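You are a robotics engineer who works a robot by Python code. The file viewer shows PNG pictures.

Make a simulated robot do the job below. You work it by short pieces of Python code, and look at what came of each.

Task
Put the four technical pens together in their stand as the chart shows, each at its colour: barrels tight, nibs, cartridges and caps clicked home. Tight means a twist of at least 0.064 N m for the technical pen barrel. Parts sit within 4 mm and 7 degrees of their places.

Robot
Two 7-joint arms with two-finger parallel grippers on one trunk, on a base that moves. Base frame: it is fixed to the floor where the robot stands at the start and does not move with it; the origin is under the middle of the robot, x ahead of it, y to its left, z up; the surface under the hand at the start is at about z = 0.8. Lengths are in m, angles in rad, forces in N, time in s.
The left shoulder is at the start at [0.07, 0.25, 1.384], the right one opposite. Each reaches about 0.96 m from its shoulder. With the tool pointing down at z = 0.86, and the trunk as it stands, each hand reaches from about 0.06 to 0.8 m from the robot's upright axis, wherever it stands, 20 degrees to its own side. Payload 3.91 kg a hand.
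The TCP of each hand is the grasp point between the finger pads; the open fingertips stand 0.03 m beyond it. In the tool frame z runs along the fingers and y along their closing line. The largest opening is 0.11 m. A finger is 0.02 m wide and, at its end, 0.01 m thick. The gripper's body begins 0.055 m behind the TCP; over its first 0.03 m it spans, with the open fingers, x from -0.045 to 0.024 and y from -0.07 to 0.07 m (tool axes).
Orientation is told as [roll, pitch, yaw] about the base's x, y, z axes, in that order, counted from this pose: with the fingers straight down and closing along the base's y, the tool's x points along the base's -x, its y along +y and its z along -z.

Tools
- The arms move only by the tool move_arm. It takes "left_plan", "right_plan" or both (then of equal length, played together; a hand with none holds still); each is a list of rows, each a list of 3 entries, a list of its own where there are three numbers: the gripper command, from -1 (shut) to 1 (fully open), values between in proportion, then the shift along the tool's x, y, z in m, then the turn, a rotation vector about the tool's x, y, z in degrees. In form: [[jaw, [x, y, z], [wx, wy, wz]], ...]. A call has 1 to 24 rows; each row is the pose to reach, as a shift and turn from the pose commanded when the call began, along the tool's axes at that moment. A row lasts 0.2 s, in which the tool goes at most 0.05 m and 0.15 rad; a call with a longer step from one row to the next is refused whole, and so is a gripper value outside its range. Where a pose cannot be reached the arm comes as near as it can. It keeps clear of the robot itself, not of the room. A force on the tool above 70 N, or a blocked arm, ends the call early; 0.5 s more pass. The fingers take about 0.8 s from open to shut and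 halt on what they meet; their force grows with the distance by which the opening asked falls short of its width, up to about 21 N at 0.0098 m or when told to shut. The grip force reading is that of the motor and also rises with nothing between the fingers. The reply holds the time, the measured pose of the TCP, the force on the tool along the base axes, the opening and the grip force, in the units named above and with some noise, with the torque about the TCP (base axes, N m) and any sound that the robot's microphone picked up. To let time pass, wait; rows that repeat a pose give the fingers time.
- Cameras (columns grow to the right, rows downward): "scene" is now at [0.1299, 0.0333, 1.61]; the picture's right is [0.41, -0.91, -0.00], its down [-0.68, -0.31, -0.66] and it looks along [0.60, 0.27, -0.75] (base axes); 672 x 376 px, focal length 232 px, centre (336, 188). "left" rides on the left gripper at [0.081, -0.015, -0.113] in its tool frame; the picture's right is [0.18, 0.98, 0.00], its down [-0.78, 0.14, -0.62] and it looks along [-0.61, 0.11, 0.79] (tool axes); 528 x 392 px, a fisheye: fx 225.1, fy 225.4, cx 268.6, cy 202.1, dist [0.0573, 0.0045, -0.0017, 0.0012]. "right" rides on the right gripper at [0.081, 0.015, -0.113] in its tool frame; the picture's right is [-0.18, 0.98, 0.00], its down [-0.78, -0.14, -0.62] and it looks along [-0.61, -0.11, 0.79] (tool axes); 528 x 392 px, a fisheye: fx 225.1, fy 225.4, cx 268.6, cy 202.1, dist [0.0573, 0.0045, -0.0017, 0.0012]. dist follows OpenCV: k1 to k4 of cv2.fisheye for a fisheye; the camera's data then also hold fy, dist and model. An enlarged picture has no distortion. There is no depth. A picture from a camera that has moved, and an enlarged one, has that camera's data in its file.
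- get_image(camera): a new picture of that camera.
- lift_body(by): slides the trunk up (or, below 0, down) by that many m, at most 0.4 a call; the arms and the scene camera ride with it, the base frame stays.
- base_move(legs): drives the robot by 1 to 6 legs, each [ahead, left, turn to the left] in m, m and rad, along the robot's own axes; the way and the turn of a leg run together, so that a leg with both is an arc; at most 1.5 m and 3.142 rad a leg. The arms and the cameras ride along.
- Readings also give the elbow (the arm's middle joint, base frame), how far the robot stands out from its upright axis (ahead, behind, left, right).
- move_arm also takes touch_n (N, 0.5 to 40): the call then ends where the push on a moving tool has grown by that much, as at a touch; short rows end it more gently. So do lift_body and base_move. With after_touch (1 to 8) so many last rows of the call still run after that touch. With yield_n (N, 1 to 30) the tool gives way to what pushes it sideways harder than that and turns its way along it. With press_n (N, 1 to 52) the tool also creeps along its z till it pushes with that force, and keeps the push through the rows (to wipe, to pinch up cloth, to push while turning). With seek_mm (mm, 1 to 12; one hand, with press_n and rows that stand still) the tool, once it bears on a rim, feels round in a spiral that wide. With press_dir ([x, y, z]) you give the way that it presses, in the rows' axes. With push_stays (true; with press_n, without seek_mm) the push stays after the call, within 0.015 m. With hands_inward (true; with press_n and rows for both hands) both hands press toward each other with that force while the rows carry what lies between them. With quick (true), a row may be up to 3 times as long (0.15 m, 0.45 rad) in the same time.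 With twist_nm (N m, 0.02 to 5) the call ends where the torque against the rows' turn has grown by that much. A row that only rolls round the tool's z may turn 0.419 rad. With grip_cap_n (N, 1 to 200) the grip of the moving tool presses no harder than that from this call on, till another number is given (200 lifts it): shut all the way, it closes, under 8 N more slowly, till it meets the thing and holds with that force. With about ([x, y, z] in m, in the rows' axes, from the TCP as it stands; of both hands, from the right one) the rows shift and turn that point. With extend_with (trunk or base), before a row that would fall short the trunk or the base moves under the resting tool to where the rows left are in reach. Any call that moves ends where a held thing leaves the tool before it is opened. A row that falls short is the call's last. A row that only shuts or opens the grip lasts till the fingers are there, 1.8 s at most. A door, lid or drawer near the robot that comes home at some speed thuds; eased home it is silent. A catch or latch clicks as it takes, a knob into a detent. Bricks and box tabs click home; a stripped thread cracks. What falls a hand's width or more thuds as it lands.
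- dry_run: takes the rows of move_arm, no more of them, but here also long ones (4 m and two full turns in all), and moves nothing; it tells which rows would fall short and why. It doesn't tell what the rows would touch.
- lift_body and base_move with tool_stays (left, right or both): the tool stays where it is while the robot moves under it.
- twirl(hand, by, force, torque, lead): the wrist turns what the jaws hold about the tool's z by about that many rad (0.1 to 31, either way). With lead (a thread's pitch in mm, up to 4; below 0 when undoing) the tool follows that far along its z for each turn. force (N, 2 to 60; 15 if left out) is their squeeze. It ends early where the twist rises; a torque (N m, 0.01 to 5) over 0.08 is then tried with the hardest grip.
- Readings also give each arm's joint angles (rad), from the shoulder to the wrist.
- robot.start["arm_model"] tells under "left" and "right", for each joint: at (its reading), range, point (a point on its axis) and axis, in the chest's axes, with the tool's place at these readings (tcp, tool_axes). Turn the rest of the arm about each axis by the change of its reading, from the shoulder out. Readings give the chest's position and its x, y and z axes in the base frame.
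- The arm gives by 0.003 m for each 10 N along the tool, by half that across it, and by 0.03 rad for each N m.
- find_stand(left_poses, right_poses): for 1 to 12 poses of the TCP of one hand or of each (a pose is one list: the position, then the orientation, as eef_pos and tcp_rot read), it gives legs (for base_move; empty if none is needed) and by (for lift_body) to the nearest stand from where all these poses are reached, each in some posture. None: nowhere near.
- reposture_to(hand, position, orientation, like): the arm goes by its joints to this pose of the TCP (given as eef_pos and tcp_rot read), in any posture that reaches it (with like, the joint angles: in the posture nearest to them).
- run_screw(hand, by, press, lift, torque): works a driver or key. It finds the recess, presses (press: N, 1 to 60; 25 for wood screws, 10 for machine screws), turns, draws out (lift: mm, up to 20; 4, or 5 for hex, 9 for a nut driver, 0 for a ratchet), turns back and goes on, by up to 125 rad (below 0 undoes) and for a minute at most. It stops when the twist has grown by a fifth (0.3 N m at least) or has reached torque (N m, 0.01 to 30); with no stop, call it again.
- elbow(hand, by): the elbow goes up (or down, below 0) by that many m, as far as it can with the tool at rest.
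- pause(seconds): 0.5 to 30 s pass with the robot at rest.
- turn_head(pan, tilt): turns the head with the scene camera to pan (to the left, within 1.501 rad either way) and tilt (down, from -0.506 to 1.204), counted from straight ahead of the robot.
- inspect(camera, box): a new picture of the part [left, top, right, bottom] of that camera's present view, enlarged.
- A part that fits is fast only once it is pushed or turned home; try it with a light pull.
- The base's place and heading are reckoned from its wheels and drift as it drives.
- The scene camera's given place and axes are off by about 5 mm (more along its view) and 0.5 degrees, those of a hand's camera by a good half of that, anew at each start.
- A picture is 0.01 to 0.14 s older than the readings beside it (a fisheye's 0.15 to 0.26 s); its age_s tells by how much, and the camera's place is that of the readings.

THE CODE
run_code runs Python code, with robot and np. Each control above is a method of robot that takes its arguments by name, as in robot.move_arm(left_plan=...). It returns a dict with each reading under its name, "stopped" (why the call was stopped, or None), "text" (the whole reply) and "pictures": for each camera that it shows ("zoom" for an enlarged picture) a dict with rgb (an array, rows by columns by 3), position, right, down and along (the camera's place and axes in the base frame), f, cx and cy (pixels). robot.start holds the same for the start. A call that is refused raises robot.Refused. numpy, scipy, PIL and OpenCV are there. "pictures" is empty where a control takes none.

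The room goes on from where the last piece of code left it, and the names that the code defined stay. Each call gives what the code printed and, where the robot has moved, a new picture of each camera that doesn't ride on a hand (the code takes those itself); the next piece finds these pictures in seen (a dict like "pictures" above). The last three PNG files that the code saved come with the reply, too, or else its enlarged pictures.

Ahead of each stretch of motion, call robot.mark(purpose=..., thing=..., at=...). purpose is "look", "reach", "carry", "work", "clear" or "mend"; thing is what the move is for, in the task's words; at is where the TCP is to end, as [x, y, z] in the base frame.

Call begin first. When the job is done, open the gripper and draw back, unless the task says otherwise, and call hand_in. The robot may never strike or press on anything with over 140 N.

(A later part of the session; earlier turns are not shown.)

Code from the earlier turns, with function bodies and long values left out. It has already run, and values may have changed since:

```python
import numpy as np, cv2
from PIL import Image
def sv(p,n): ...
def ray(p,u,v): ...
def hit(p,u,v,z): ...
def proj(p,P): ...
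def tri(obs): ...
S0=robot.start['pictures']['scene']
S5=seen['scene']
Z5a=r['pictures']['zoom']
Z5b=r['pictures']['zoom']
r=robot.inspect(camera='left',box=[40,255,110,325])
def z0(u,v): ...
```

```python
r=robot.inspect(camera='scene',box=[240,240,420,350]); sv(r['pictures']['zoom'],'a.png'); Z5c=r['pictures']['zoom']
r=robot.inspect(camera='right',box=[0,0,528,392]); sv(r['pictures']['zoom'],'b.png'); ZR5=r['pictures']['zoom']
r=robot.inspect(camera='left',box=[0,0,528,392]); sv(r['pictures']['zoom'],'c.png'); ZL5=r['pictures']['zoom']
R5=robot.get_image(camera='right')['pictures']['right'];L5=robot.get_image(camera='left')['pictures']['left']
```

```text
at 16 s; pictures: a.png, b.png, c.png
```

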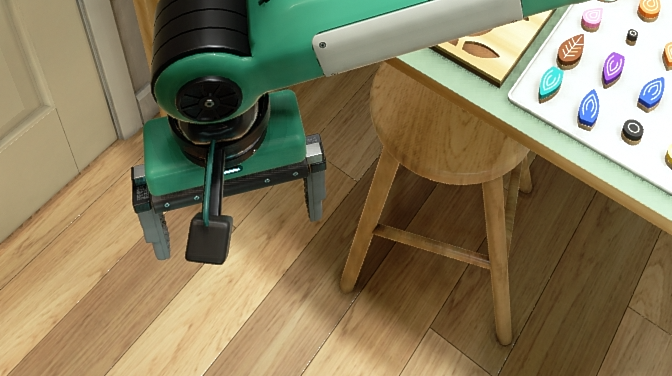

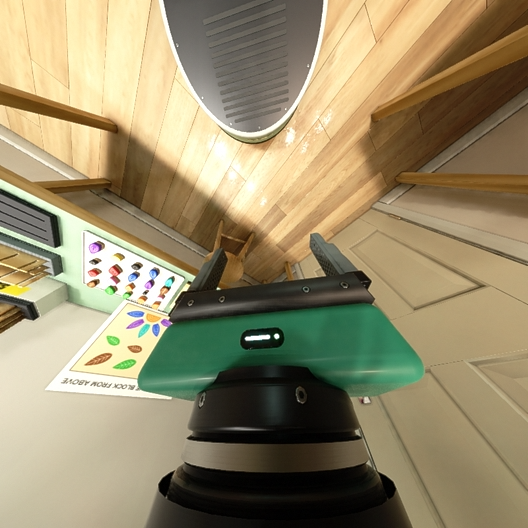

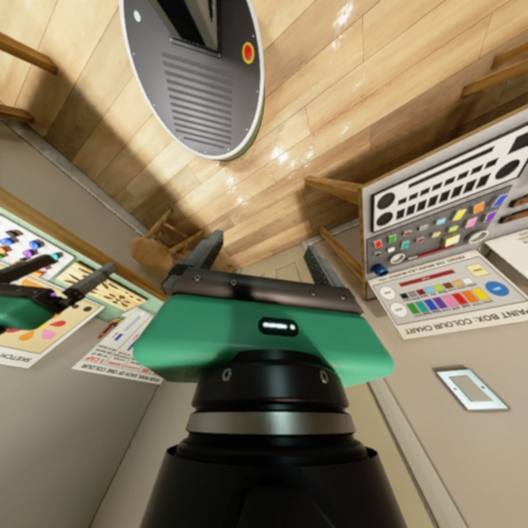

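```python
print('stool feet',hit(Z5c,346,290,0),hit(Z5c,504,343,0),hit(Z5c,527,192,0))
print('stool feet R',hit(R5,196,128,0),hit(R5,250,146,0))
print('table leg',hit(R5,312,199,0),hit(R5,269,232,0),'door frame',hit(R5,329,198,0),'door bottom',hit(R5,370,152,0),hit(R5,428,118,0),'back skirting',hit(R5,120,163,0),hit(R5,150,183,0))
print('wall bottom left', hit(L5,362,146,0),hit(L5,380,142,0))
bp=np.array([-0.134,-0.6898]);h=0.994
for z in (0.1,0.15,0.2,0.25):
    P=np.array([hit(ZL5,u,v,z)[:2] for u,v in [(120,15),(125,55),(145,105),(180,145),(218,160),(247,146),(263,105),(264,60),(255,10)]])
    print(z,np.round(np.linalg.norm(P-bp,axis=1),3))
print('table front',[hit(Z5c,u,v,0.8) for u,v in [(400,60),(520,128),(660,208)]])
print('seat',[hit(Z5c,u,v,0.45) for u,v in [(371,110),(400,165),(460,185),(520,160)]])
print(hit(S0,301,290,0), hit(S0,377,324,0),hit(S0,429,324,0))
print('handle',tri([(S5,206,185),(robot.start['pictures']['scene'],0,0)])[0] if 0 else '')
```

```text
stool feet [ 0.50799256 -0.05620966  0.        ] [ 0.63855933 -0.33593528  0.        ] [ 0.91938917 -0.20654455  0.        ]
stool feet R [ 0.64192603 -0.32602815  0.        ] [ 0.51187237 -0.04651718  0.        ]
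table leg [0.48390499 0.47585454 0.        ] [0.88659407 0.50339747 0.        ] door frame [0.39740075 0.54593405 0.        ] door bottom [0.02338336 0.43933151 0.        ] [-0.38430918  0.48687015  0.        ] back skirting [ 1.17474178 -0.57228463  0.        ] [ 1.15443982 -0.33615212  0.        ]
wall bottom left [-0.59581349  0.41113439  0.        ] [-0.71386951  0.42365919  0.        ]
0.1 [0.405 0.407 0.387 0.328 0.283 0.278 0.289 0.307 0.334]
0.15 [0.368 0.372 0.359 0.313 0.284 0.285 0.291 0.302 0.32 ]
0.2 [0.331 0.338 0.331 0.3   0.286 0.292 0.294 0.297 0.307]
0.25 [0.294 0.304 0.304 0.287 0.288 0.299 0.297 0.294 0.295]
table front [array([ 0.49386459, -0.17205768,  0.8       ]), array([ 0.51439853, -0.34014408,  0.8       ]), array([ 0.53386864, -0.50564794,  0.8       ])]
seat [array([ 0.6014953 , -0.03139029,  0.45      ]), array([ 0.55684624, -0.13387188,  0.45      ]), array([ 0.59477366, -0.22547048,  0.45      ]), array([ 0.69538656, -0.2714477 ,  0.45      ])]
[0.49882914 0.45930008 0.        ] [ 0.5164141  -0.06353635  0.        ] [ 0.64698412 -0.35244862  0.        ]
handle
at 16 s; pictures: none, as the robot has not moved
```

```python
from scipy.spatial.transform import Rotation as Rot
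from scipy.optimize import least_squares
AM=robot.start['arm_model']
def fk(hand,q):
    m=AM[hand]; R=np.eye(3); t=np.zeros(3); pts=[]; axs=[]
    for i in range(7):
        p=np.array(m['point'][i]); a=np.array(m['axis'][i]); a=a/np.linalg.norm(a)
        pts.append(R@p+t); axs.append(R@a)
        th=q[i]-m['at'][i]; K=np.array([[0,-a[2],a[1]],[a[2],0,-a[0]],[-a[1],a[0],0]])
        Ri=np.eye(3)+np.sin(th)*K+(1-np.cos(th))*K@K
        t=t+R@(p-Ri@p); R=R@Ri
    return R@np.array(m['tcp'])+t, R@np.array(m['tool_axes']).T, np.array(pts), np.array(axs)
for h in ['left','right']:
    p,R,pts,ax=fk(h,AM[h]['at']); print(np.linalg.norm(pts[3]-pts[1]),np.linalg.norm(pts[5]-pts[3]),np.linalg.norm(p-pts[5]))
    print(np.round(fk(h,np.zeros(7))[2],3),np.round(fk(h,np.zeros(7))[3],2))
# wall corner from bearings
def bear(p,u,v): d=ray(p,u,v); return p['position'][:2],d[:2]/np.linalg.norm(d[:2])
(a,da),(b,db)=bear(S0,303.7,132.5),bear(S5,301.5,110)
s=np.linalg.solve(np.c_[da,-db],b-a); print('corner',a+s[0]*da)
print(robot.dry_run(right_plan=[[1,[0,0,-0.1],[0,0,0]]]))
print(robot.find_stand(left_poses=[[0.92,0.5,0.86,0,0,0.12],[0.95,0.09,0.86,0,0,0.12],[0.54,0.36,1.2,0,0,0.12],[0.55,0.16,0.86,0,0,0.12]])['text'])
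```

```text
0.40051103605269106 0.3705029824441364 0.19000265787614656
[[ 0.065  0.174  0.001]
 [ 0.065  0.25   0.001]
 [ 0.065  0.25  -0.119]
 [ 0.086  0.25  -0.399]
 [ 0.067  0.25  -0.518]
 [ 0.068  0.25  -0.769]
 [ 0.068  0.25  -0.824]] [[ 0. -1.  0.]
 [ 1.  0.  0.]
 [-0. -0.  1.]
 [-0. -1. -0.]
 [-0. -0.  1.]
 [-0. -1. -0.]
 [-0. -0.  1.]]
0.4004978651628495 0.370600849972042 0.1900044736315437
[[ 0.065 -0.174  0.001]
 [ 0.065 -0.25   0.001]
 [ 0.065 -0.25  -0.119]
 [ 0.086 -0.25  -0.399]
 [ 0.066 -0.25  -0.518]
 [ 0.067 -0.25  -0.769]
 [ 0.068 -0.25  -0.824]] [[ 0. -1.  0.]
 [-1.  0. -0.]
 [ 0.  0. -1.]
 [ 0. -1.  0.]
 [ 0.  0. -1.]
 [-0. -1. -0.]
 [ 0.  0. -1.]]
corner [0.86246876 0.52388802]
{'stopped': None, 'text': 'every row is in reach', 'every row is in reach': '', 'pictures': {}}
legs: [[0.9, 0.15, 0.0], [0.0, 0.0, -1.047]]
by: -0.3
at 16 s; pictures: scene
```

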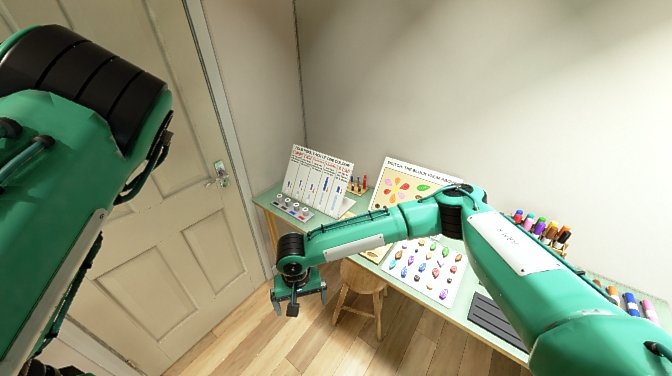

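```python
PSI=0.12
def Rz(a): c,s=np.cos(a),np.sin(a); return np.array([[c,-s,0],[s,c,0],[0,0,1.]])
def uv2w(u,v,z): return Rz(PSI)@np.array([u,v,z])
def w2uv(p): return Rz(-PSI)@np.array(p)
D0=np.diag([-1.,1,-1])
LO=np.array(AM['left']['range'])[:,0];HI=np.array(AM['left']['range'])[:,1]
def ik_all(hand,p,R,n=72):
    # analytic-ish SRS approx: returns list of (q,E) in chest frame
    sg=1 if hand=='left' else -1
    S=np.array([0.0646,0.25*sg,0.0006]); W=p-R[:,2]*0.19; d=np.linalg.norm(W-S)
    a,b=0.4005,0.3705
    if d>0.765 or d<0.26: return []
    e=(W-S)/d; x=(a*a-b*b+d*d)/(2*d); rr=np.sqrt(a*a-x*x)
    n1=np.array([0,0,1.])-e*e[2]; n1/=np.linalg.norm(n1); n2=np.cross(e,n1)
    out=[]
    for sw in np.radians(np.arange(-120,121,10)):
        E=S+e*x+rr*(np.cos(sw)*n1+np.sin(sw)*n2)
        ua=(E-S)/a; fa=(W-E)/b
        q2=np.arcsin(ua[1]*sg); q1=np.arctan2(ua[0],-ua[2])
        if q1<-1.2: q1+=2*np.pi
        ok=(q2>-0.38 and -1.1<q1<2.93)
        # joint3: bend direction
        bend=fa-ua*(fa@ua); bend/=np.linalg.norm(bend)
        x0=np.array([np.cos(q1),0,np.sin(q1)]); q3=np.arccos(np.clip(bend@x0,-1,1))
        q6=np.arccos(np.clip(fa@R[:,2],-1,1))
        if ok and q3<2.53 and q6<1.97: out.append((np.degrees(sw),E,W,S,q3))
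    return out
def clear_pts(P):
    # P in room coords, distance to obstacles
    def plate(P,u0,u1,v0,v1):
        A=np.array([u0,0.8]);B=np.array([u1,1.09]);Q=P[:,[0,2]]
        t=np.clip((Q-A)@(B-A)/((B-A)@(B-A)),0,1); dd=np.linalg.norm(Q-A-t[:,None]*(B-A),axis=1)
        dv=np.maximum(0,np.maximum(v0-P[:,1],P[:,1]-v1)); return np.hypot(dd,dv)
    return np.minimum.reduce([plate(P,0.64,0.762,-0.062,0.34),plate(P,0.81,0.92,-0.6,-0.155),0.49-P[:,1]])
def evalpose(hand,ub,vb,hb,zc,T):
    Rb=Rz(hb); o=np.array([ub,vb,zc])
    sols=ik_all(hand,Rb.T@(np.array(T)-o),Rb.T@D0); res=[]
    for sw,E,W,S,q3 in sols:
        E,W,S=[Rb@k+o for k in (E,W,S)]
        t=np.linspace(0,1,15)[:,None]
        c=min((clear_pts(W+t*(E-W))-0.05).min(),(clear_pts(S+t*(E-S))-0.06).min())
        res.append((sw,c))
    return res
for hand,cands in [('left',[(0.25,0.05,0),(0.25,0.05,-0.5),(0.27,0.08,-0.8),(0.2,0.05,-0.8),(0.27,0.1,-0.3)]),('right',[(0.27,0.1,0),(0.27,0.1,0.5),(0.27,0.1,0.9)])]:
  for ub,vb,hb in cands:
    for zc in (1.28,1.38,1.48):
        s=''
        for T in [(0.903,-0.025,0.86),(0.96,-0.025,0.86),(0.903,0.2,0.86),(0.96,0.2,0.86),(0.903,0.4,0.86),(0.96,0.4,0.86),(0.57,0.09,0.88),(0.57,0.29,0.88),(0.57,0.2,1.2)]:
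            r_=evalpose(hand,ub,vb,hb,zc,T); g=[a for a,c in r_ if c>0.015]
            s+=' | '+(f'{min(g):4.0f}..{max(g):4.0f} {max(c for a,c in r_)*100:3.0f}' if g else '     none     ')
        print(hand[0],ub,vb,hb,zc,s)
```

```text
l 0.25 0.05 0 1.28  |  -60.. -40   3 |      none      |  -50.. -40   4 |  -70.. -40   6 |   40..  60   4 |   40..  70   4 |  -80.. -40  12 |      none      |      none     
l 0.25 0.05 0 1.38  |  -50.. -50   2 |      none      |  -70.. -40   4 |  -80..  40   6 |   40..  70   4 |   40..  80   4 |  -80.. -60  11 |      none      |      none     
l 0.25 0.05 0 1.48  |      none      |      none      |  -70..  50   4 |      none      |   40..  70   4 |      none      |  -90.. -60  12 |      none      |      none     
l 0.25 0.05 -0.5 1.28  |  -90.. -50   7 |  -90..  40   9 |   40..  70   6 |  -50..  80   9 |   40..  80   4 |   40..  80   4 |  -80.. -60   5 |      none      |      none     
l 0.25 0.05 -0.5 1.38  |  -90..  40   8 | -100..  60   9 |  -50..  70   6 |  -60..  90   9 |   50..  90   4 |   50.. 100   4 |  -90.. -60   6 |   80..  80  10 |      none     
l 0.25 0.05 -0.5 1.48  | -100..  60   7 | -120.. 100   9 |  -70..  80   7 | -100.. 100  11 |   60.. 100   4 |  -20.. 110   4 | -100.. -60   8 |   90..  90  12 |      none     
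l 0.27 0.08 -0.8 1.28  |  -90..  60   8 |  -90..  70   9 |   40..  80   8 |   40..  80  12 |  -10..  90   4 |  -10..  90   4 |      none      |      none      |      none     
l 0.27 0.08 -0.8 1.38  | -100..  60   8 | -100..  80   9 |   50..  80   8 |  -50..  90  12 |   60.. 100   4 |   60.. 100   4 |  -80.. -60   4 | -120..-110   9 |      none     
l 0.27 0.08 -0.8 1.48  | -110..  70   8 | -120..  90   9 |  -60..  90   9 |  -70.. 100  12 |  -10.. 110   4 |  -10.. 120   4 | -110.. -60   6 | -120..  30  10 |      none     
l 0.2 0.05 -0.8 1.28  |  -80..  50   7 |  -80..  70   9 |   40..  70   7 |  -60..  80  10 |  -10..  80   4 |   30..  90   4 |  -80.. -60   5 | -120.. 120   9 |      none     
l 0.2 0.05 -0.8 1.38  |  -90..  60   8 | -100..  80   9 |  -60..  80   7 |  -90..  90  10 |   60..  90   4 |   60.. 100   4 |  -80.. -50   7 | -120.. 120  12 |      none     
l 0.2 0.05 -0.8 1.48  | -100..  70   7 | -120.. 100   9 |  -80..  90   7 | -100.. 100  11 | -120.. 100   4 | -120.. 120   4 |  -90.. -40   9 | -120.. 120  12 |      none     
l 0.27 0.1 -0.3 1.28  |  -80.. -40   6 |  -80.. -40   9 |      none      |   50..  50   6 |   40..  70   4 |   40..  80   4 |  -80.. -50   8 |      none      |      none     
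l 0.27 0.1 -0.3 1.38  |  -90.. -50   6 | -100.. -40   8 |  -50.. -50   2 |  -50..  60   9 |   50..  80   4 |   50..  90   4 | -100.. -60   8 |      none      |      none     
l 0.27 0.1 -0.3 1.48  | -100.. -50   5 |      none      |  -60..  60   7 | -110.. 100   9 |   50..  90   4 |   50.. 110   4 | -100.. -70   9 |      none      |      none     
r 0.27 0.1 0 1.28  |   40.. 120   5 |   40.. 120   4 |   40..  60   3 |   50..  60   2 |      none      |      none      |   40.. 120  11 |   70.. 120   9 |    0.. 100  24
r 0.27 0.1 0 1.38  |   50.. 110   5 |   40.. 120   5 |   50..  70   2 |      none      |      none      |      none      |   60.. 120  12 |   80.. 120  10 |   20.. 110  24
r 0.27 0.1 0 1.48  |   50..  90   4 |      none      |      none      |      none      |      none      |      none      |   70.. 120  12 |   90.. 120  12 |   40.. 120  24
r 0.27 0.1 0.5 1.28  |  -70.. 120   5 |  -80..  50   9 |   50.. 100   8 |   40.. 100  11 |   40..  90   4 |   40..  80   4 |   60.. 120   5 |   40..  80  11 |   10.. 100  24
r 0.27 0.1 0.5 1.38  |  -70.. 120   6 |  -80.. 120   9 |   50.. 100   8 |  -50.. 100  11 |   50.. 100   4 |      none      |   60.. 120   8 |   50.. 100  10 |   10.. 110  24
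r 0.27 0.1 0.5 1.48  |  -80.. 120   6 | -100.. 120   9 |  -40.. 110   7 | -100.. 120  10 |      none      |      none      |   70.. 120  10 |   60.. 120  10 |   20.. 120  24
r 0.27 0.1 0.9 1.28  |  -80.. 120   8 |  -80.. -30   9 |  -60.. 100   9 |  -70.. 100  13 |  -50..  90   4 |  -70.. 100   4 |      none      |   50..  70   8 |      none     
r 0.27 0.1 0.9 1.38  |  -90.. 120   7 |  -90.. 120   9 |  -70.. 100   9 |  -80.. 110  14 |  -60.. 110   4 |  -80.. 110   4 |   60.. 120   7 |   60..  90   7 |      none     
r 0.27 0.1 0.9 1.48  |  -90.. 110   7 | -100.. 120   9 |  -70.. 110   9 |  -90.. 120  14 |  -80.. 120   4 | -110.. 120   4 |   60.. 120   9 |   60.. 120   8 |      none
at 16 s; pictures: none, as the robot has not moved
```

```python
L0={'position': np.array([0.2663, 0.3456, 1.2054]), 'right': np.array([-0.1797,  0.9837,  0.0018]), 'down': np.array([0.7765, 0.1408, 0.6141]), 'along': np.array([ 0.604 ,  0.1117, -0.7892]), 'f': 225.1, 'cx': 268.6, 'cy': 202.1, 'fy': 225.4, 'dist': np.array([ 0.0573,  0.0045, -0.0017,  0.0012]), 'model': 'fisheye'}
r=robot.inspect(camera='scene',box=[180,145,260,205]); sv(r['pictures']['zoom'],'a.png'); Z5d=r['pictures']['zoom']
for n,a,b in [('tip',(427,53),(206,185)),('rose',(430,176),(222,175))]:
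    X,e=tri([(L0,*a),(S5,*b)]); print(n,w2uv(X),e)
for uv in [(170,38),(217,53)]:
    P=hit(ZL5,*uv,0.25); print('column',Rz(-0.994)@(P-np.array([-0.134,-0.6898,0])))
def ik(hand,p,R,q0,E=None,w=0.02):
    def f(q):
        pp,RR,pts,_=fk(hand,q)
        e=[(pp-p)*10,Rot.from_matrix(RR@R.T).as_rotvec()*3]
        e.append(w*(pts[3]-E) if E is not None else 0.002*(q-q0))
        return np.concatenate(e)
    s=least_squares(f,np.clip(q0,LO+0.03,HI-0.03),bounds=(LO+0.02,HI-0.02)); return s.x,s.cost
UB,VB,HB=0.245,0.11,0.6
def room2rob(P): return Rz(-HB)@(np.array(P)-[UB,VB,0])
zt=np.array([0.55,-0.13,-0.82]);zt/=np.linalg.norm(zt); yt=np.cross([0,0,1.],zt);yt/=np.linalg.norm(yt);xt=np.cross(yt,zt)
RLroom=np.c_[xt,yt,zt]; print(RLroom)
pL=room2rob([0.37,0.28,0.93]); RL=Rz(-HB)@RLroom
ch=np.array([0.005,0,1.3828])
for q0 in ([-0.6,0.4,0.8,2.2,0,-1,0],[-0.6,0.4,-0.8,2.2,0,1,0],[-0.6,0.4,0.8,2.2,2.5,1,2],[-0.6,0.4,-0.8,2.2,0,-1,0]):
    q,c=ik('left',pL-ch,RL,np.array(q0),E=room2rob([-0.1,0.33,1.1])-ch)
    pts=fk('left',q)[2]+ch
    print(np.round(q,2),c,np.round([Rz(HB)@k+[UB,VB,0] for k in pts[[1,3,5]]],3).tolist())
```

```text
tip [0.27970401 0.44892225 1.01915453] [np.float64(0.006505876818401879), np.float64(0.006505876818401917)]
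rose [0.40795107 0.52965789 0.98899749] [np.float64(0.010741204878928105), np.float64(0.010741204878928002)]
column [-0.07326149 -0.10520581  0.25      ]
column [-0.0734253   0.08060583  0.25      ]
[[-0.80130349  0.23002545  0.55226896]
 [ 0.18939901  0.97318461 -0.1305363 ]
 [-0.56748633 -0.         -0.82338282]]
[-0.72  0.35 -0.59  2.4  -0.03 -1.03 -0.21] 4.862871663505527e-08 [[0.161, 0.356, 1.383], [-0.105, 0.328, 1.085], [0.265, 0.305, 1.086]]
[-0.72  0.35 -0.59  2.4  -0.03 -1.03 -0.21] 4.8628716634821436e-08 [[0.161, 0.356, 1.383], [-0.105, 0.328, 1.085], [0.265, 0.305, 1.086]]
[-0.78  0.28 -0.67  2.39  2.84  1.02  2.98] 0.08008722866304095 [[0.161, 0.356, 1.383], [-0.108, 0.288, 1.095], [0.261, 0.263, 1.092]]
[-0.72  0.35 -0.59  2.4  -0.03 -1.03 -0.21] 4.862871663446799e-08 [[0.161, 0.356, 1.383], [-0.105, 0.328, 1.085], [0.265, 0.305, 1.086]]
at 16 s; pictures: a.png
```

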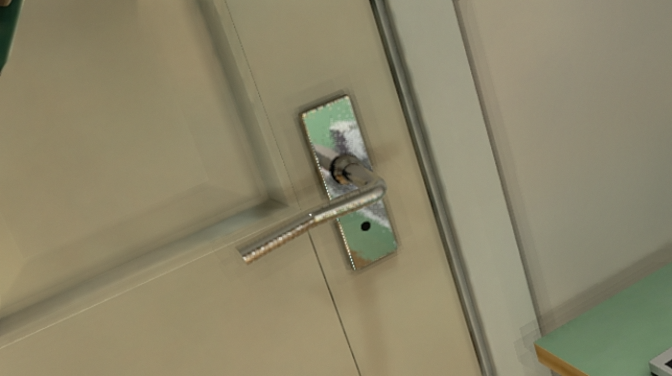

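```python
ST={}
def upd(r):
    for k,v in r.items():
        if k not in('pictures','text'): ST[k]=v
    return r
def rotm(rpy): return Rot.from_euler('xyz',rpy).as_matrix()@D0
def rpy(R): return Rot.from_matrix(R@D0).as_euler('xyz')
def pose(h='right'): return np.array(ST[h+'_eef_pos']),rotm(ST[h+'_tcp_rot'])
def J(w): return float(np.clip(w/0.055-1,-1,1))
def rounded(W,rad):
    W=[np.array(w,float) for w in W]; out=[W[0]]
    for i in range(1,len(W)-1):
        a,b,c=W[i-1],W[i],W[i+1]; r_=rad[i-1] if hasattr(rad,'__len__') else rad
        la,lc=np.linalg.norm(a-b),np.linalg.norm(c-b)
        ra=min(r_,la*(0.5 if i>1 else 0.9)); rc=min(r_,lc*(0.5 if i<len(W)-2 else 0.9))
        A=b+(a-b)/la*ra; C=b+(c-b)/lc*rc
        for t in np.linspace(0,1,12): out.append((1-t)**2*A+2*t*(1-t)*b+t*t*C)
    out.append(W[-1]); return np.array(out)
def sample(W,rad=0.05,vmax=0.045,v0=0.012,v1=0.008,acc=0.014,nmin=1):
    P=rounded(W,rad); s=np.r_[0,np.cumsum(np.linalg.norm(np.diff(P,axis=0),axis=1))]; L=s[-1]
    n=max(1,nmin)
    while True:
        k=np.arange(n); st=np.minimum(vmax,np.minimum(v0+acc*k,v1+acc*(n-1-k)))
        if st.sum()>=L: break
        n+=1
    f=np.cumsum(st)/st.sum()
    return np.array([np.interp(f*L,s,P[:,i]) for i in range(3)]).T,f
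def mkrows(h,P,Rs,jaws):
    p0,R0=pose(h)
    return [[float(j),(R0.T@(p-p0)).tolist(),np.degrees(Rot.from_matrix(R0.T@R).as_rotvec()).tolist()] for p,R,j in zip(P,Rs,jaws)]
def plan(h,W,R1=None,jaw=None,turn=(0,1),**kw):
    p0,R0=pose(h); R1=R0 if R1 is None else R1
    rv=Rot.from_matrix(R1@R0.T).as_rotvec(); nmin=kw.pop('nmin',1)
    while True:
        P,f=sample([p0]+list(W),nmin=nmin,**kw)
        g=np.clip((f-turn[0])/(turn[1]-turn[0]),0,1)
        if np.diff(np.r_[0,g]).max()*np.linalg.norm(rv)<0.14: break
        nmin=len(f)+1
    Rs=[Rot.from_rotvec(rv*t).as_matrix()@R0 for t in g]
    jaws=[jaw(t) for t in f] if callable(jaw) else [jaw]*len(f)
    return P,Rs,jaws
def brief(r,h='right'):
    print('stop:',r['stopped'],'| pos',np.round(r[h+'_eef_pos'],4).tolist(),'rot',r[h+'_tcp_rot'],'F',r[h+'_wrist_force'],'T',r[h+'_torque'],'w',r[h+'_gripper_width'],'g',r[h+'_grip_force'],'elbow',r[h+'_elbow'])
    known=('clock','left_','right_','trunk travel','robot x','stands out','chest','head pan')
    for l in r['text'].split('\n'):
        if l and not l.startswith(known): print('   >>',l)
upd(robot.pause(seconds=0.5))
bx,by,bh=ST['robot x, y, heading']
def rob2w(P): 
    bx,by,bh=ST['robot x, y, heading']; return Rz(bh)@np.array(P)+[bx,by,0]
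pR=rob2w(room2rob([0.84,0.15,1.2])); RR=Rz(bh-HB)@D0
robot.mark(purpose='reach',thing='pen parts in the rack behind the chart',at=pR.tolist())
P,Rs,jw=plan('right',[pR],RR,jaw=1)
r=upd(robot.move_arm(right_plan=mkrows('right',P,Rs,jw))); brief(r); print(r['right_joint angles'])
qL=[-0.72,0.35,-0.59,2.4,-0.03,-1.03,-0.21]
robot.mark(purpose='clear',thing='left arm, tucked in away from the door',at=rob2w(pL).tolist())
try:
    r=upd(robot.reposture_to(hand='left',position=rob2w(pL).tolist(),orientation=rpy(Rz(bh)@RL).tolist(),like=qL)); print(r['text'])
except robot.Refused as e: print('refused',e)
```

```text
stop: None | pos [0.399, -0.4271, 1.2018] rot [-0.001, 0.0, 0.396] F [-0.2, -0.7, -0.5] T [0.02, 0.01, 0.03] w 0.11 g 0.0 elbow [0.5131, -0.7775, 1.3974]
   >> right joints allow a turn about the tool's z of: [1.396, -4.538]
[1.658, 1.077, -1.641, 2.04, 1.606, -1.557, 1.564]
refused it found no way there; nothing moved
at 20 s; pictures: scene
```

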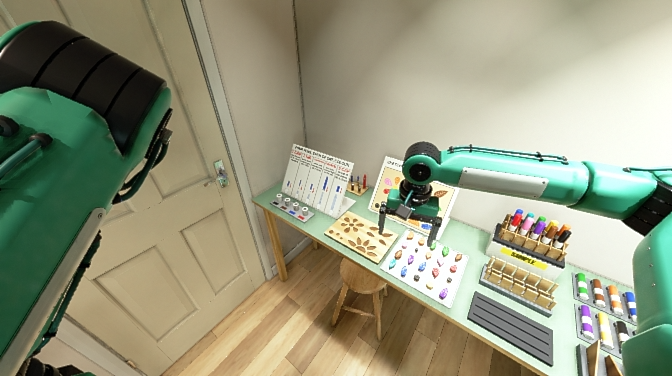

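```python
def dry(h,p,R):
    return robot.dry_run(**{h+'_plan':mkrows(h,[p],[R],[1])})['text']
print(dry('left',rob2w(pL),Rz(bh)@RL))
q0=np.array(ST['left_joint angles'])
for t in np.linspace(0,1,11):
    p,R,pts,_=fk('left',q0+t*(np.array(qL)-q0)); print(round(t,1),np.round(p+ch,2),np.round(pts[3]+ch,2))
print(pL)
# solutions along the swivel for the present pose
p,R,pts,_=fk('left',q0); q=q0.copy()
for E in [(0.4,0.2,0.2),(0.3,0.5,0.2),(0.2,0.6,0.1),(0.1,0.6,0),(0,0.6,-0.1),(-0.05,0.5,-0.25),(-0.05,0.35,-0.35)]:
    q,c=ik('left',p,R,q,E=np.array(E),w=0.2); print(np.round(q,2),round(c,5),np.round(fk('left',q)[2][3]+ch,2))
```

```text
left hand would fall short: row 1 (row 1: the arm would meet the robot's body; short by 0.338 m and 0.942 rad; another posture of the arm reaches the last pose; with extend_with the robot looks for a place from which the rows are in reach)
0.0 [0.34 0.36 1.1 ] [0.4  0.13 1.57]
0.1 [0.23 0.49 1.11] [0.45 0.16 1.48]
0.2 [0.13 0.59 1.2 ] [0.47 0.19 1.37]
0.3 [0.1  0.64 1.33] [0.45 0.22 1.27]
0.4 [0.15 0.64 1.47] [0.41 0.24 1.17]
0.5 [0.27 0.58 1.54] [0.34 0.27 1.09]
0.6 [0.42 0.49 1.52] [0.25 0.29 1.03]
0.7 [0.52 0.37 1.39] [0.14 0.31 0.99]
0.8 [0.52 0.25 1.21] [0.03 0.34 0.99]
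0.9 [0.4  0.15 1.03] [-0.07  0.36  1.03]
1.0 [0.2  0.07 0.93] [-0.17  0.38  1.09]
[0.19915617 0.06972675 0.93      ]
[ 2.15 -0.3   2.55  2.42  1.75  0.66  1.22] 6e-05 [0.4  0.14 1.58]
[ 2.15 -0.3   2.55  2.42  1.75  0.66  1.22] 0.00272 [0.4  0.14 1.58]
[ 2.15 -0.3   2.55  2.42  1.75  0.66  1.22] 0.00512 [0.4  0.14 1.58]
[ 2.15 -0.3   2.55  2.42  1.75  0.66  1.22] 0.0067 [0.4  0.14 1.58]
[ 2.15 -0.3   2.55  2.42  1.75  0.66  1.22] 0.00908 [0.4  0.14 1.58]
[ 2.15 -0.3   2.55  2.42  1.75  0.66  1.22] 0.01054 [0.4  0.14 1.58]
[ 2.08 -0.38  2.47  2.42  1.76  0.77  1.25] 0.01062 [0.4  0.11 1.55]
at 20 s; pictures: scene
```

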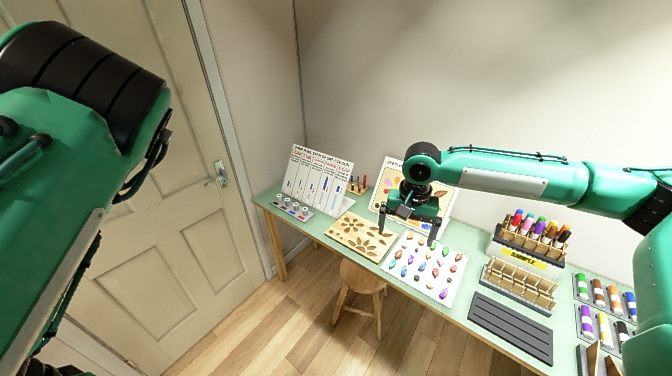

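```python
from scipy.optimize import minimize
qLa=np.array(qL)
def seg(qa,qb,n=9):
    F=[fk('left',qa+t*(qb-qa)) for t in np.linspace(0,1,n)]
    P=np.array([f[0] for f in F]); W=np.array([f[2][5] for f in F])
    a,b=P[0],P[-1]; t=np.clip((P-a)@(b-a)/((b-a)@(b-a)+1e-9),0,1)
    dev=np.linalg.norm(P-a-t[:,None]*(b-a),axis=1).max(); sink=min(a[2],b[2])-P[:,2].min()
    return np.linalg.norm(np.diff(P,axis=0),axis=1).sum(),dev,sink,P,W
def cost(qm):
    qm=np.clip(qm,LO+0.05,HI-0.05); c=0
    for a,b in((q0,qm),(qm,qLa)):
        L,dev,sink,P,W=seg(a,b); c+=L+20*max(0,dev-0.14)+20*max(0,sink-0.02)+0.03*np.abs(a-b).max()
        c+=20*np.maximum(0,np.minimum(0.18-P[:,0],0.36-P[:,1])).sum()
    return c
best=None; rng=np.random.default_rng(0)
for i in range(6):
    s=minimize(cost,q0+rng.uniform(.3,.7)*(qLa-q0)+rng.normal(0,.3,7),method='Powell',options=dict(maxfev=900,xtol=1e-2,ftol=1e-3))
    if best is None or s.fun<best.fun: best=s
qm=np.clip(best.x,LO+0.05,HI-0.05); print(best.fun,np.round(qm,2))
for a,b in((q0,qm),(qm,qLa)):
    L,dev,sink,P,W=seg(a,b); print(L,dev,sink); print(np.round(P+ch,2).tolist())
```

```text
1.330999592673819 [ 0.95 -0.35  2.23  1.38  1.84 -1.81  2.1 ]
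0.4170302488703944 0.13999898388028245 0.0
[[0.34, 0.36, 1.1], [0.35, 0.44, 1.07], [0.37, 0.5, 1.06], [0.39, 0.55, 1.06], [0.42, 0.58, 1.06], [0.45, 0.58, 1.07], [0.47, 0.56, 1.06], [0.48, 0.52, 1.04], [0.47, 0.46, 1.02]]
0.753770526220769 0.10286430671111033 0.020000014893974627
[[0.47, 0.46, 1.02], [0.48, 0.53, 1.05], [0.5, 0.54, 1.07], [0.52, 0.53, 1.06], [0.52, 0.47, 1.03], [0.5, 0.39, 0.99], [0.44, 0.29, 0.94], [0.34, 0.17, 0.91], [0.2, 0.07, 0.93]]
at 20 s; pictures: none, as the robot has not moved
```

```python
def chest(): return np.array(ST['chest position']),np.array(ST['chest axes']).T
def fkw(h,q):
    c,A=chest(); p,R,pts,ax=fk(h,np.array(q)); return A@p+c,A@R,pts@A.T+c
print(fkw('left',ST['left_joint angles'])[0],ST['left_eef_pos'],fkw('right',ST['right_joint angles'])[0],ST['right_eef_pos'])
robot.mark(purpose='clear',thing='left arm, tucked in away from the door',at=rob2w(pL).tolist())
try:
    for q in (qm,qLa):
        p,R,_=fkw('left',q)
        r=upd(robot.reposture_to(hand='left',position=p.tolist(),orientation=rpy(R).tolist(),like=[float(x) for x in q])); brief(r,'left'); print(r['left_joint angles'],r['stands out'])
except robot.Refused as e: print('refused',e)
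```

```text
[-0.24569461 -0.20585283  1.09331301] [-0.2423, -0.2022, 1.0923] [ 0.39741659 -0.43069757  1.20378437] [0.399, -0.4271, 1.2018]
refused it found no way there; nothing moved
at 20 s; pictures: scene
```

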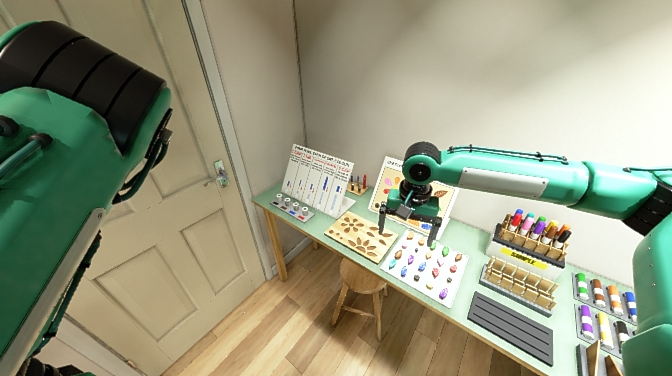

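```python
lo2=np.array([-0.5,0.1,-2,0.6,-2,-1.3,-2]);hi2=np.array([2.2,1.5,2.3,2.3,2.2,1.3,2.2])
def cost2(qm): return cost(np.clip(qm,lo2,hi2))
res=[]
for i in range(8):
    s=minimize(cost2,q0+rng.uniform(.3,.7)*(qLa-q0)+rng.normal(0,.4,7),method='Powell',options=dict(maxfev=700,xtol=1e-2,ftol=1e-3))
    res.append((s.fun,np.clip(s.x,lo2,hi2)))
res.sort(key=lambda a:a[0])
for c,q in res[:4]:
    print(round(c,2),np.round(q,2))
    for a,b in((q0,q),(q,qLa)):
        L,dev,sink,P,W=seg(a,b); print('  ',round(L,2),round(dev,2),round(sink,2),np.round(P[::2]+ch,2).tolist())
```

```text
1.46 [ 0.7   0.1   2.09  0.66  1.78 -1.3   2.07]
   0.51 0.09 0.0 [[0.34, 0.36, 1.1], [0.42, 0.53, 1.02], [0.49, 0.66, 0.97], [0.53, 0.71, 0.93], [0.52, 0.66, 0.87]]
   0.81 0.08 0.02 [[0.52, 0.66, 0.87], [0.49, 0.7, 0.91], [0.49, 0.58, 0.89], [0.42, 0.33, 0.85], [0.2, 0.07, 0.93]]
2.16 [-0.5   0.1   0.82  1.95 -2.   -0.67  0.05]
   0.71 0.14 0.02 [[0.34, 0.36, 1.1], [0.13, 0.57, 1.13], [0.14, 0.72, 1.25], [0.22, 0.77, 1.22], [0.23, 0.7, 1.14]]
   0.77 0.17 0.02 [[0.23, 0.7, 1.14], [0.32, 0.61, 1.08], [0.36, 0.47, 0.99], [0.33, 0.27, 0.92], [0.2, 0.07, 0.93]]
2.28 [-0.5   0.1   0.64  2.3  -1.44 -1.19  0.11]
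   0.77 0.14 0.0 [[0.34, 0.36, 1.1], [0.11, 0.58, 1.16], [0.15, 0.7, 1.31], [0.23, 0.71, 1.27], [0.19, 0.63, 1.2]]
   0.74 0.17 0.0 [[0.19, 0.63, 1.2], [0.3, 0.55, 1.1], [0.35, 0.41, 1.01], [0.31, 0.24, 0.94], [0.2, 0.07, 0.93]]
2.37 [-0.5   0.1   0.63  2.3  -1.5  -1.3  -0.92]
   0.76 0.14 0.0 [[0.34, 0.36, 1.1], [0.12, 0.58, 1.17], [0.16, 0.7, 1.31], [0.23, 0.71, 1.26], [0.18, 0.62, 1.2]]
   0.74 0.18 0.01 [[0.18, 0.62, 1.2], [0.28, 0.56, 1.1], [0.34, 0.42, 1.01], [0.31, 0.24, 0.94], [0.2, 0.07, 0.93]]
at 20 s; pictures: none, as the robot has not moved
```

```python
def repo(h,q):
    p,R,_=fkw(h,q)
    r=upd(robot.reposture_to(hand=h,position=p.tolist(),orientation=rpy(R).tolist(),like=[float(x) for x in q])); brief(r,h); print(r[h+'_joint angles'],r['stands out']); return r
ok=False
for q in ([0.8,0.15,1.8,0.8,1.6,-1.1,1.7],res[0][1],res[1][1]):
    print(np.round(fkw('left',q)[0],2),[np.round(seg(a,b)[:3],2) for a,b in((q0,np.array(q)),(np.array(q),qLa))])
    try: repo('left',q); ok=True; break
    except robot.Refused as e: print('refused',e)
if ok:
    try: repo('left',qLa)
    except robot.Refused as e: print('refused 2',e)
```

```text
[-0.4   0.21  0.98] [array([0.59, 0.12, 0.  ]), array([0.85, 0.11, 0.06])]
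refused it found no way there; nothing moved
[-0.41  0.1   0.87] [array([0.51, 0.09, 0.  ]), array([0.81, 0.08, 0.02])]
refused it found no way there; nothing moved
[-0.59 -0.12  1.14] [array([0.71, 0.14, 0.02]), array([0.77, 0.17, 0.02])]
refused it found no way there; nothing moved
at 20 s; pictures: scene
```

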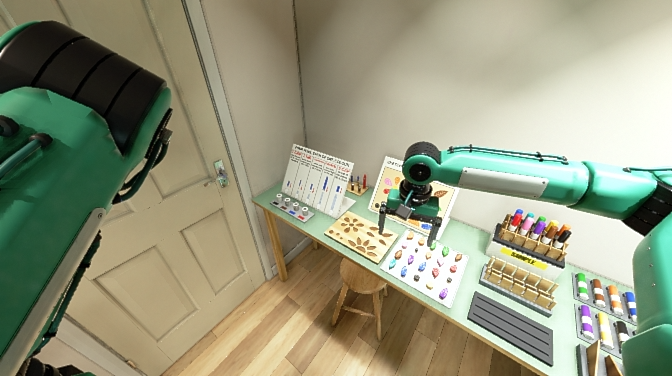

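```python
pm=rob2w([0.42,0.56,1.06])
robot.mark(purpose='clear',thing='left arm, tucked in away from the door',at=rob2w(pL).tolist())
P,Rs,jw=plan('left',[pm],None,jaw=1)
rows=mkrows('left',P,Rs,jw); print(robot.dry_run(left_plan=rows)['text'])
r=upd(robot.move_arm(left_plan=rows)); brief(r,'left'); print(r['left_joint angles'])
q0=np.array(r['left_joint angles']); print(np.round(seg(q0,qLa)[:3],2))
try: repo('left',qLa)
except robot.Refused as e: print('refused',e)
```

```text
every row is in reach
stop: None | pos [-0.3764, -0.0323, 1.0603] rot [0.0, 0.002, 0.996] F [-0.2, 1.0, 0.1] T [0.02, -0.02, 0.02] w 0.1098 g 0.1 elbow [-0.1282, -0.1522, 1.5017]
   >> left joints allow a turn about the tool's z of: [4.712, -1.571]
[1.902, 0.065, 2.246, 1.894, 1.412, 0.826, 1.365]
[1.94 0.51 0.  ]
stop: None | pos [-0.0831, -0.4863, 0.9323] rot [-0.011, -0.605, 0.168] F [0.2, -0.6, 0.7] T [0.02, 0.0, -0.01] w 0.1098 g 0.0 elbow [-0.5418, -0.6198, 1.093]
[-0.719, 0.365, -0.595, 2.402, -0.028, -1.025, -0.199] [0.563, 0.29, 0.461, 0.667]
at 31 s; pictures: scene
```

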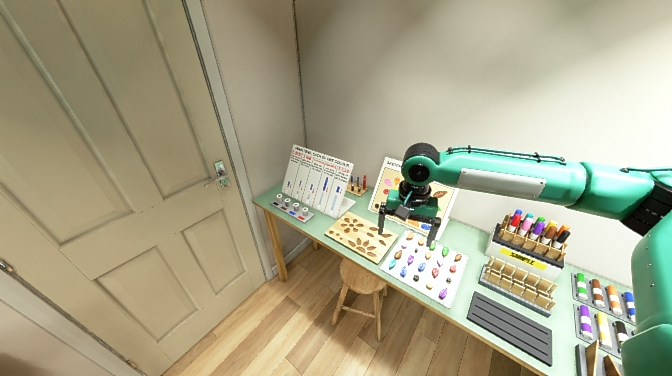

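```python
def leg_to(x,y,h):
    bx,by,bh=ST['robot x, y, heading']; d=Rz(-bh)@np.array([x-bx,y-by,0]); th=h-bh
    s,c=(np.sin(th)/th,(1-np.cos(th))/th) if abs(th)>1e-6 else (1,0)
    a,l=np.linalg.solve([[s,-c],[c,s]],d[:2]); return [float(a),float(l),float(th)]
T=uv2w(0.15,0.06,0); leg=leg_to(T[0],T[1],HB+PSI); print(leg)
robot.mark(purpose='reach',thing='pen parts in the rack behind the chart',at=uv2w(0.745,0.1,1.2).tolist())
r=upd(robot.base_move(legs=[leg])); brief(r); print(r['robot x, y, heading'])
r=upd(robot.turn_head(pan=-0.45,tilt=0.9))
def img(c): return robot.get_image(camera=c)['pictures'][c]
def zoom(c,box): return robot.inspect(camera=c,box=[int(round(b)) for b in box])['pictures']['zoom']
def sv2(p,n,k=2): im=Image.fromarray(p['rgb']); im.resize((im.width*k,im.height*k),Image.LANCZOS).save(n)
R6=img('right');L6=img('left'); sv2(R6,'a.png');sv2(L6,'b.png')
```

```text
[0.7628541836794229, 0.29494567686409995, -0.274]
stop: None | pos [0.7205, 0.1838, 1.2003] rot [0.0, -0.001, 0.108] F [0.1, 0.3, -0.1] T [0.0, 0.01, -0.01] w 0.11 g 0.0 elbow [0.7361, -0.1871, 1.401]
[0.1387, 0.079, 0.712]
at 37 s; pictures: scene, a.png, b.png
```

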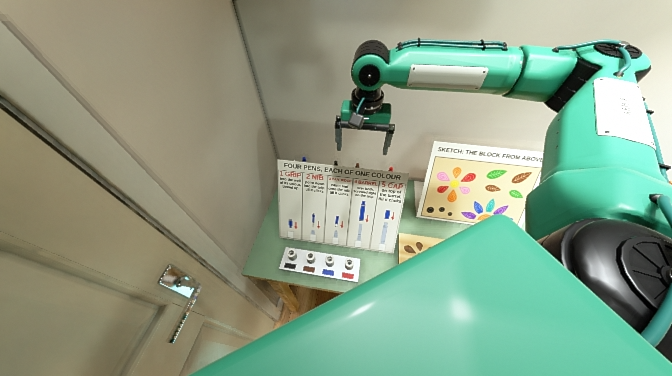

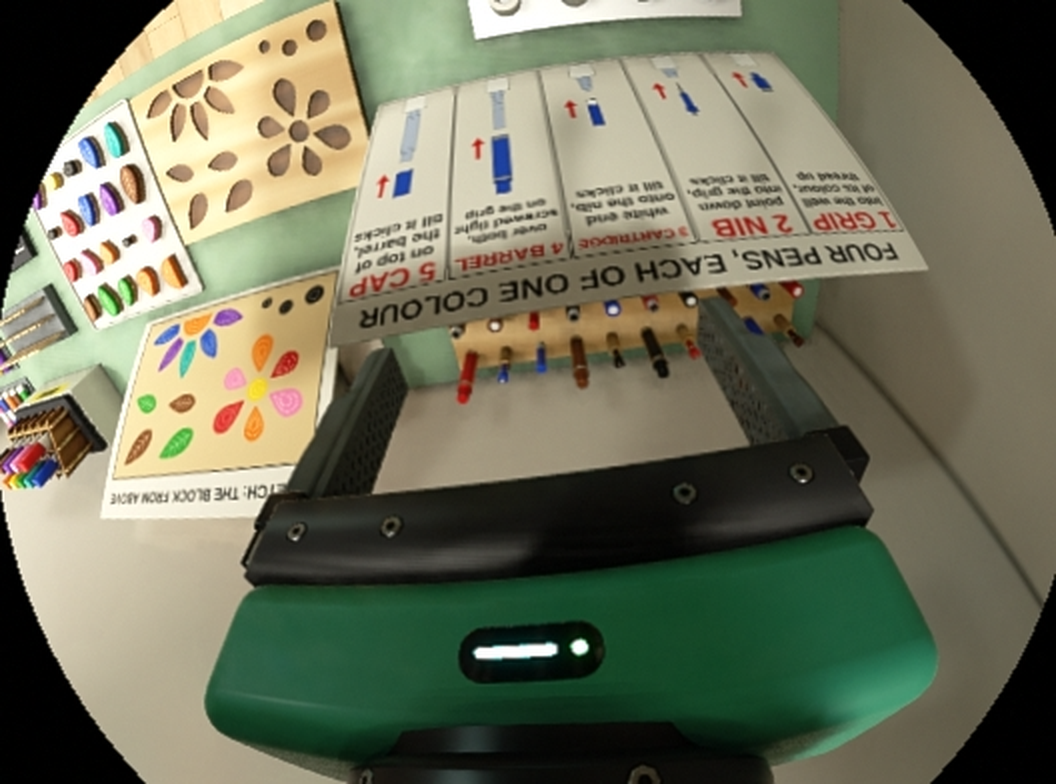

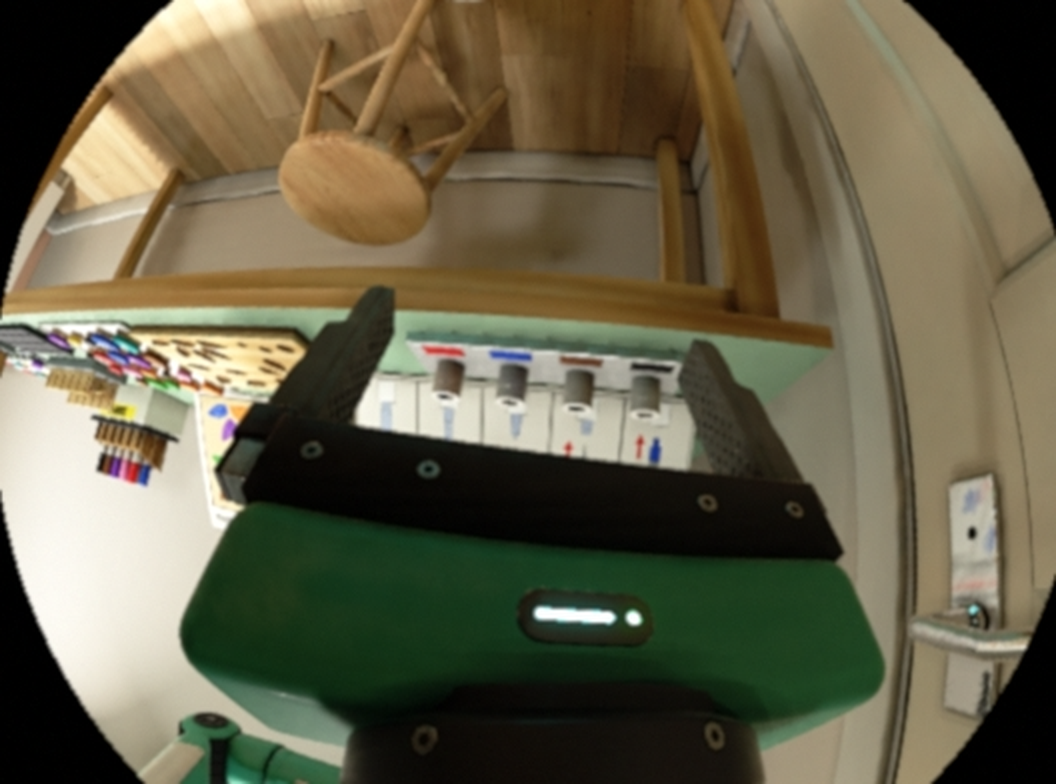

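```python
S6=seen['scene']
ZS6=zoom('scene',[265,240,375,290]); sv(ZS6,'a.png')
ZS6b=zoom('scene',[265,145,420,200]); sv(ZS6b,'b.png')
ZL6=zoom('left',[130,0,390,130]); sv(ZL6,'c.png')
print('chart TL',[ (w2uv(X),e) for X,e in [tri([(S6,278,160),(R6,464.5,135.5)]),tri([(S6,408,175),(R6,165,173)])]])
print('door plate',w2uv(tri([(S6,178,281),(L6,486,297)])[0]))
print('table FL',w2uv(hit(S6,243,273,0.8)),w2uv(hit(L6,416,173,0.8)),'BL',w2uv(hit(R6,408,181,0.8)),'back',w2uv(hit(R6,205,194,0.8)))
print('skirting back',w2uv(hit(L6,270,77,0)),'stool',w2uv(hit(L6,250,46,0)),w2uv(hit(L6,164,21,0)))
print('rack',w2uv(hit(R6,230,184,0.808)),w2uv(hit(R6,402,166,0.808)))
```

```text
chart TL [(array([0.77927686, 0.36655901, 1.06729966]), [np.float64(0.0002632104733296316), np.float64(0.0002632104733294904)]), (array([ 0.76973434, -0.0508736 ,  1.06808272]), [np.float64(0.0009549476454458435), np.float64(0.0009549476454457151)])]
door plate [0.3928649  0.51513516 1.00412684]
table FL [0.48582999 0.45604034 0.8       ] [0.4704787  0.45274288 0.8       ] BL [1.04881366 0.46320978 0.8       ] back [ 0.98544965 -0.13693168  0.8       ]
skirting back [ 9.79155227e-01  6.69443572e-02 -1.11022302e-16] stool [ 0.77587991 -0.01066392  0.        ] [ 0.57593974 -0.38984567  0.        ]
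rack [ 0.96216143 -0.05256654  0.808     ] [0.98739446 0.42807934 0.808     ]
at 37 s; pictures: a.png, b.png, c.png
```

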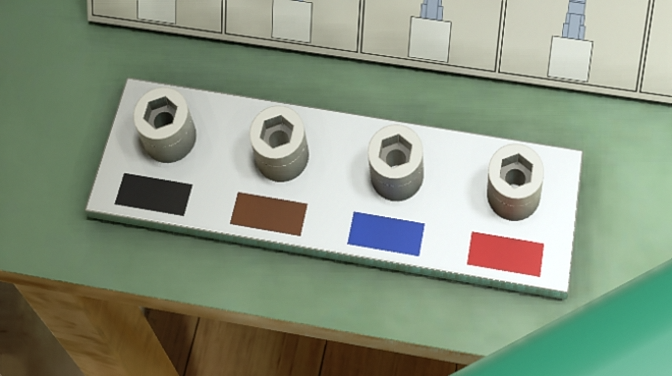

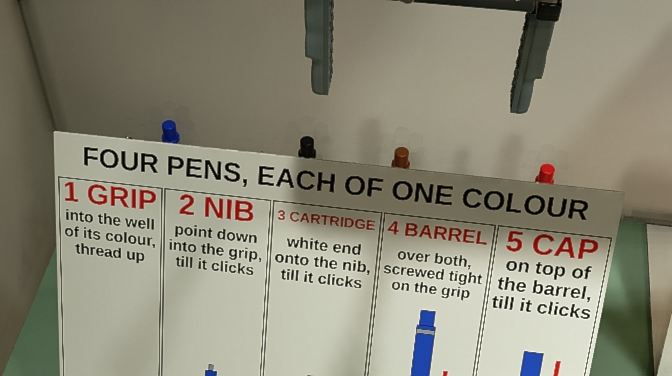

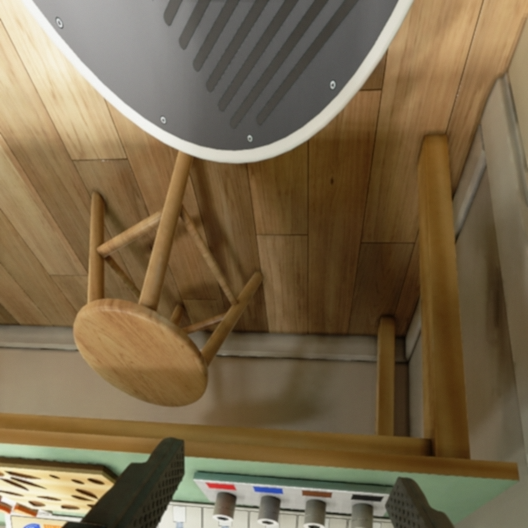

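```python
print('skirting',[np.round(w2uv(hit(ZL6,u,v,0)),3) for u,v in [(40,326),(300,334),(370,336),(465,190),(430,140)]])
UB,VB=0.245,0.13
T=uv2w(UB,VB,0); leg=leg_to(T[0],T[1],HB+PSI); print(leg)
robot.mark(purpose='reach',thing='pen parts in the rack behind the chart',at=uv2w(0.84,0.17,1.2).tolist())
r=upd(robot.base_move(legs=[leg])); brief(r); print(r['robot x, y, heading'],w2uv(r['right_eef_pos']))
R7=img('right');L7=img('left'); sv2(R7,'a.png')
def zoom_at(c,P,half,pic=None):
    pic=pic or img(c); u,v=proj(pic,P); return zoom(c,[u-half,v-half,u+half,v+half])
Z7a=zoom_at('right',uv2w(0.93,0.06,0.84),55,R7); sv2(Z7a,'b.png')
Z7b=zoom_at('right',uv2w(0.93,0.3,0.84),55,R7); sv2(Z7b,'c.png')
```

```text
skirting [array([ 0.935, -0.894,  0.   ]), array([0.973, 0.109, 0.   ]), array([0.982, 0.354, 0.   ]), array([0.607, 0.507, 0.   ]), array([0.525, 0.404, 0.   ])]
[0.11938026792609924, 0.0015070020620726304, 0.008000000000000007]
stop: None | pos [0.8092, 0.2666, 1.202] rot [0.001, 0.001, 0.116] F [0.1, -0.4, 0.3] T [0.02, -0.02, -0.03] w 0.11 g 0.2 elbow [0.8234, -0.1035, 1.404]
[0.224, 0.1623, 0.716] [0.83529602 0.16781166 1.202     ]
at 39 s; pictures: scene, a.png, b.png, c.png
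```

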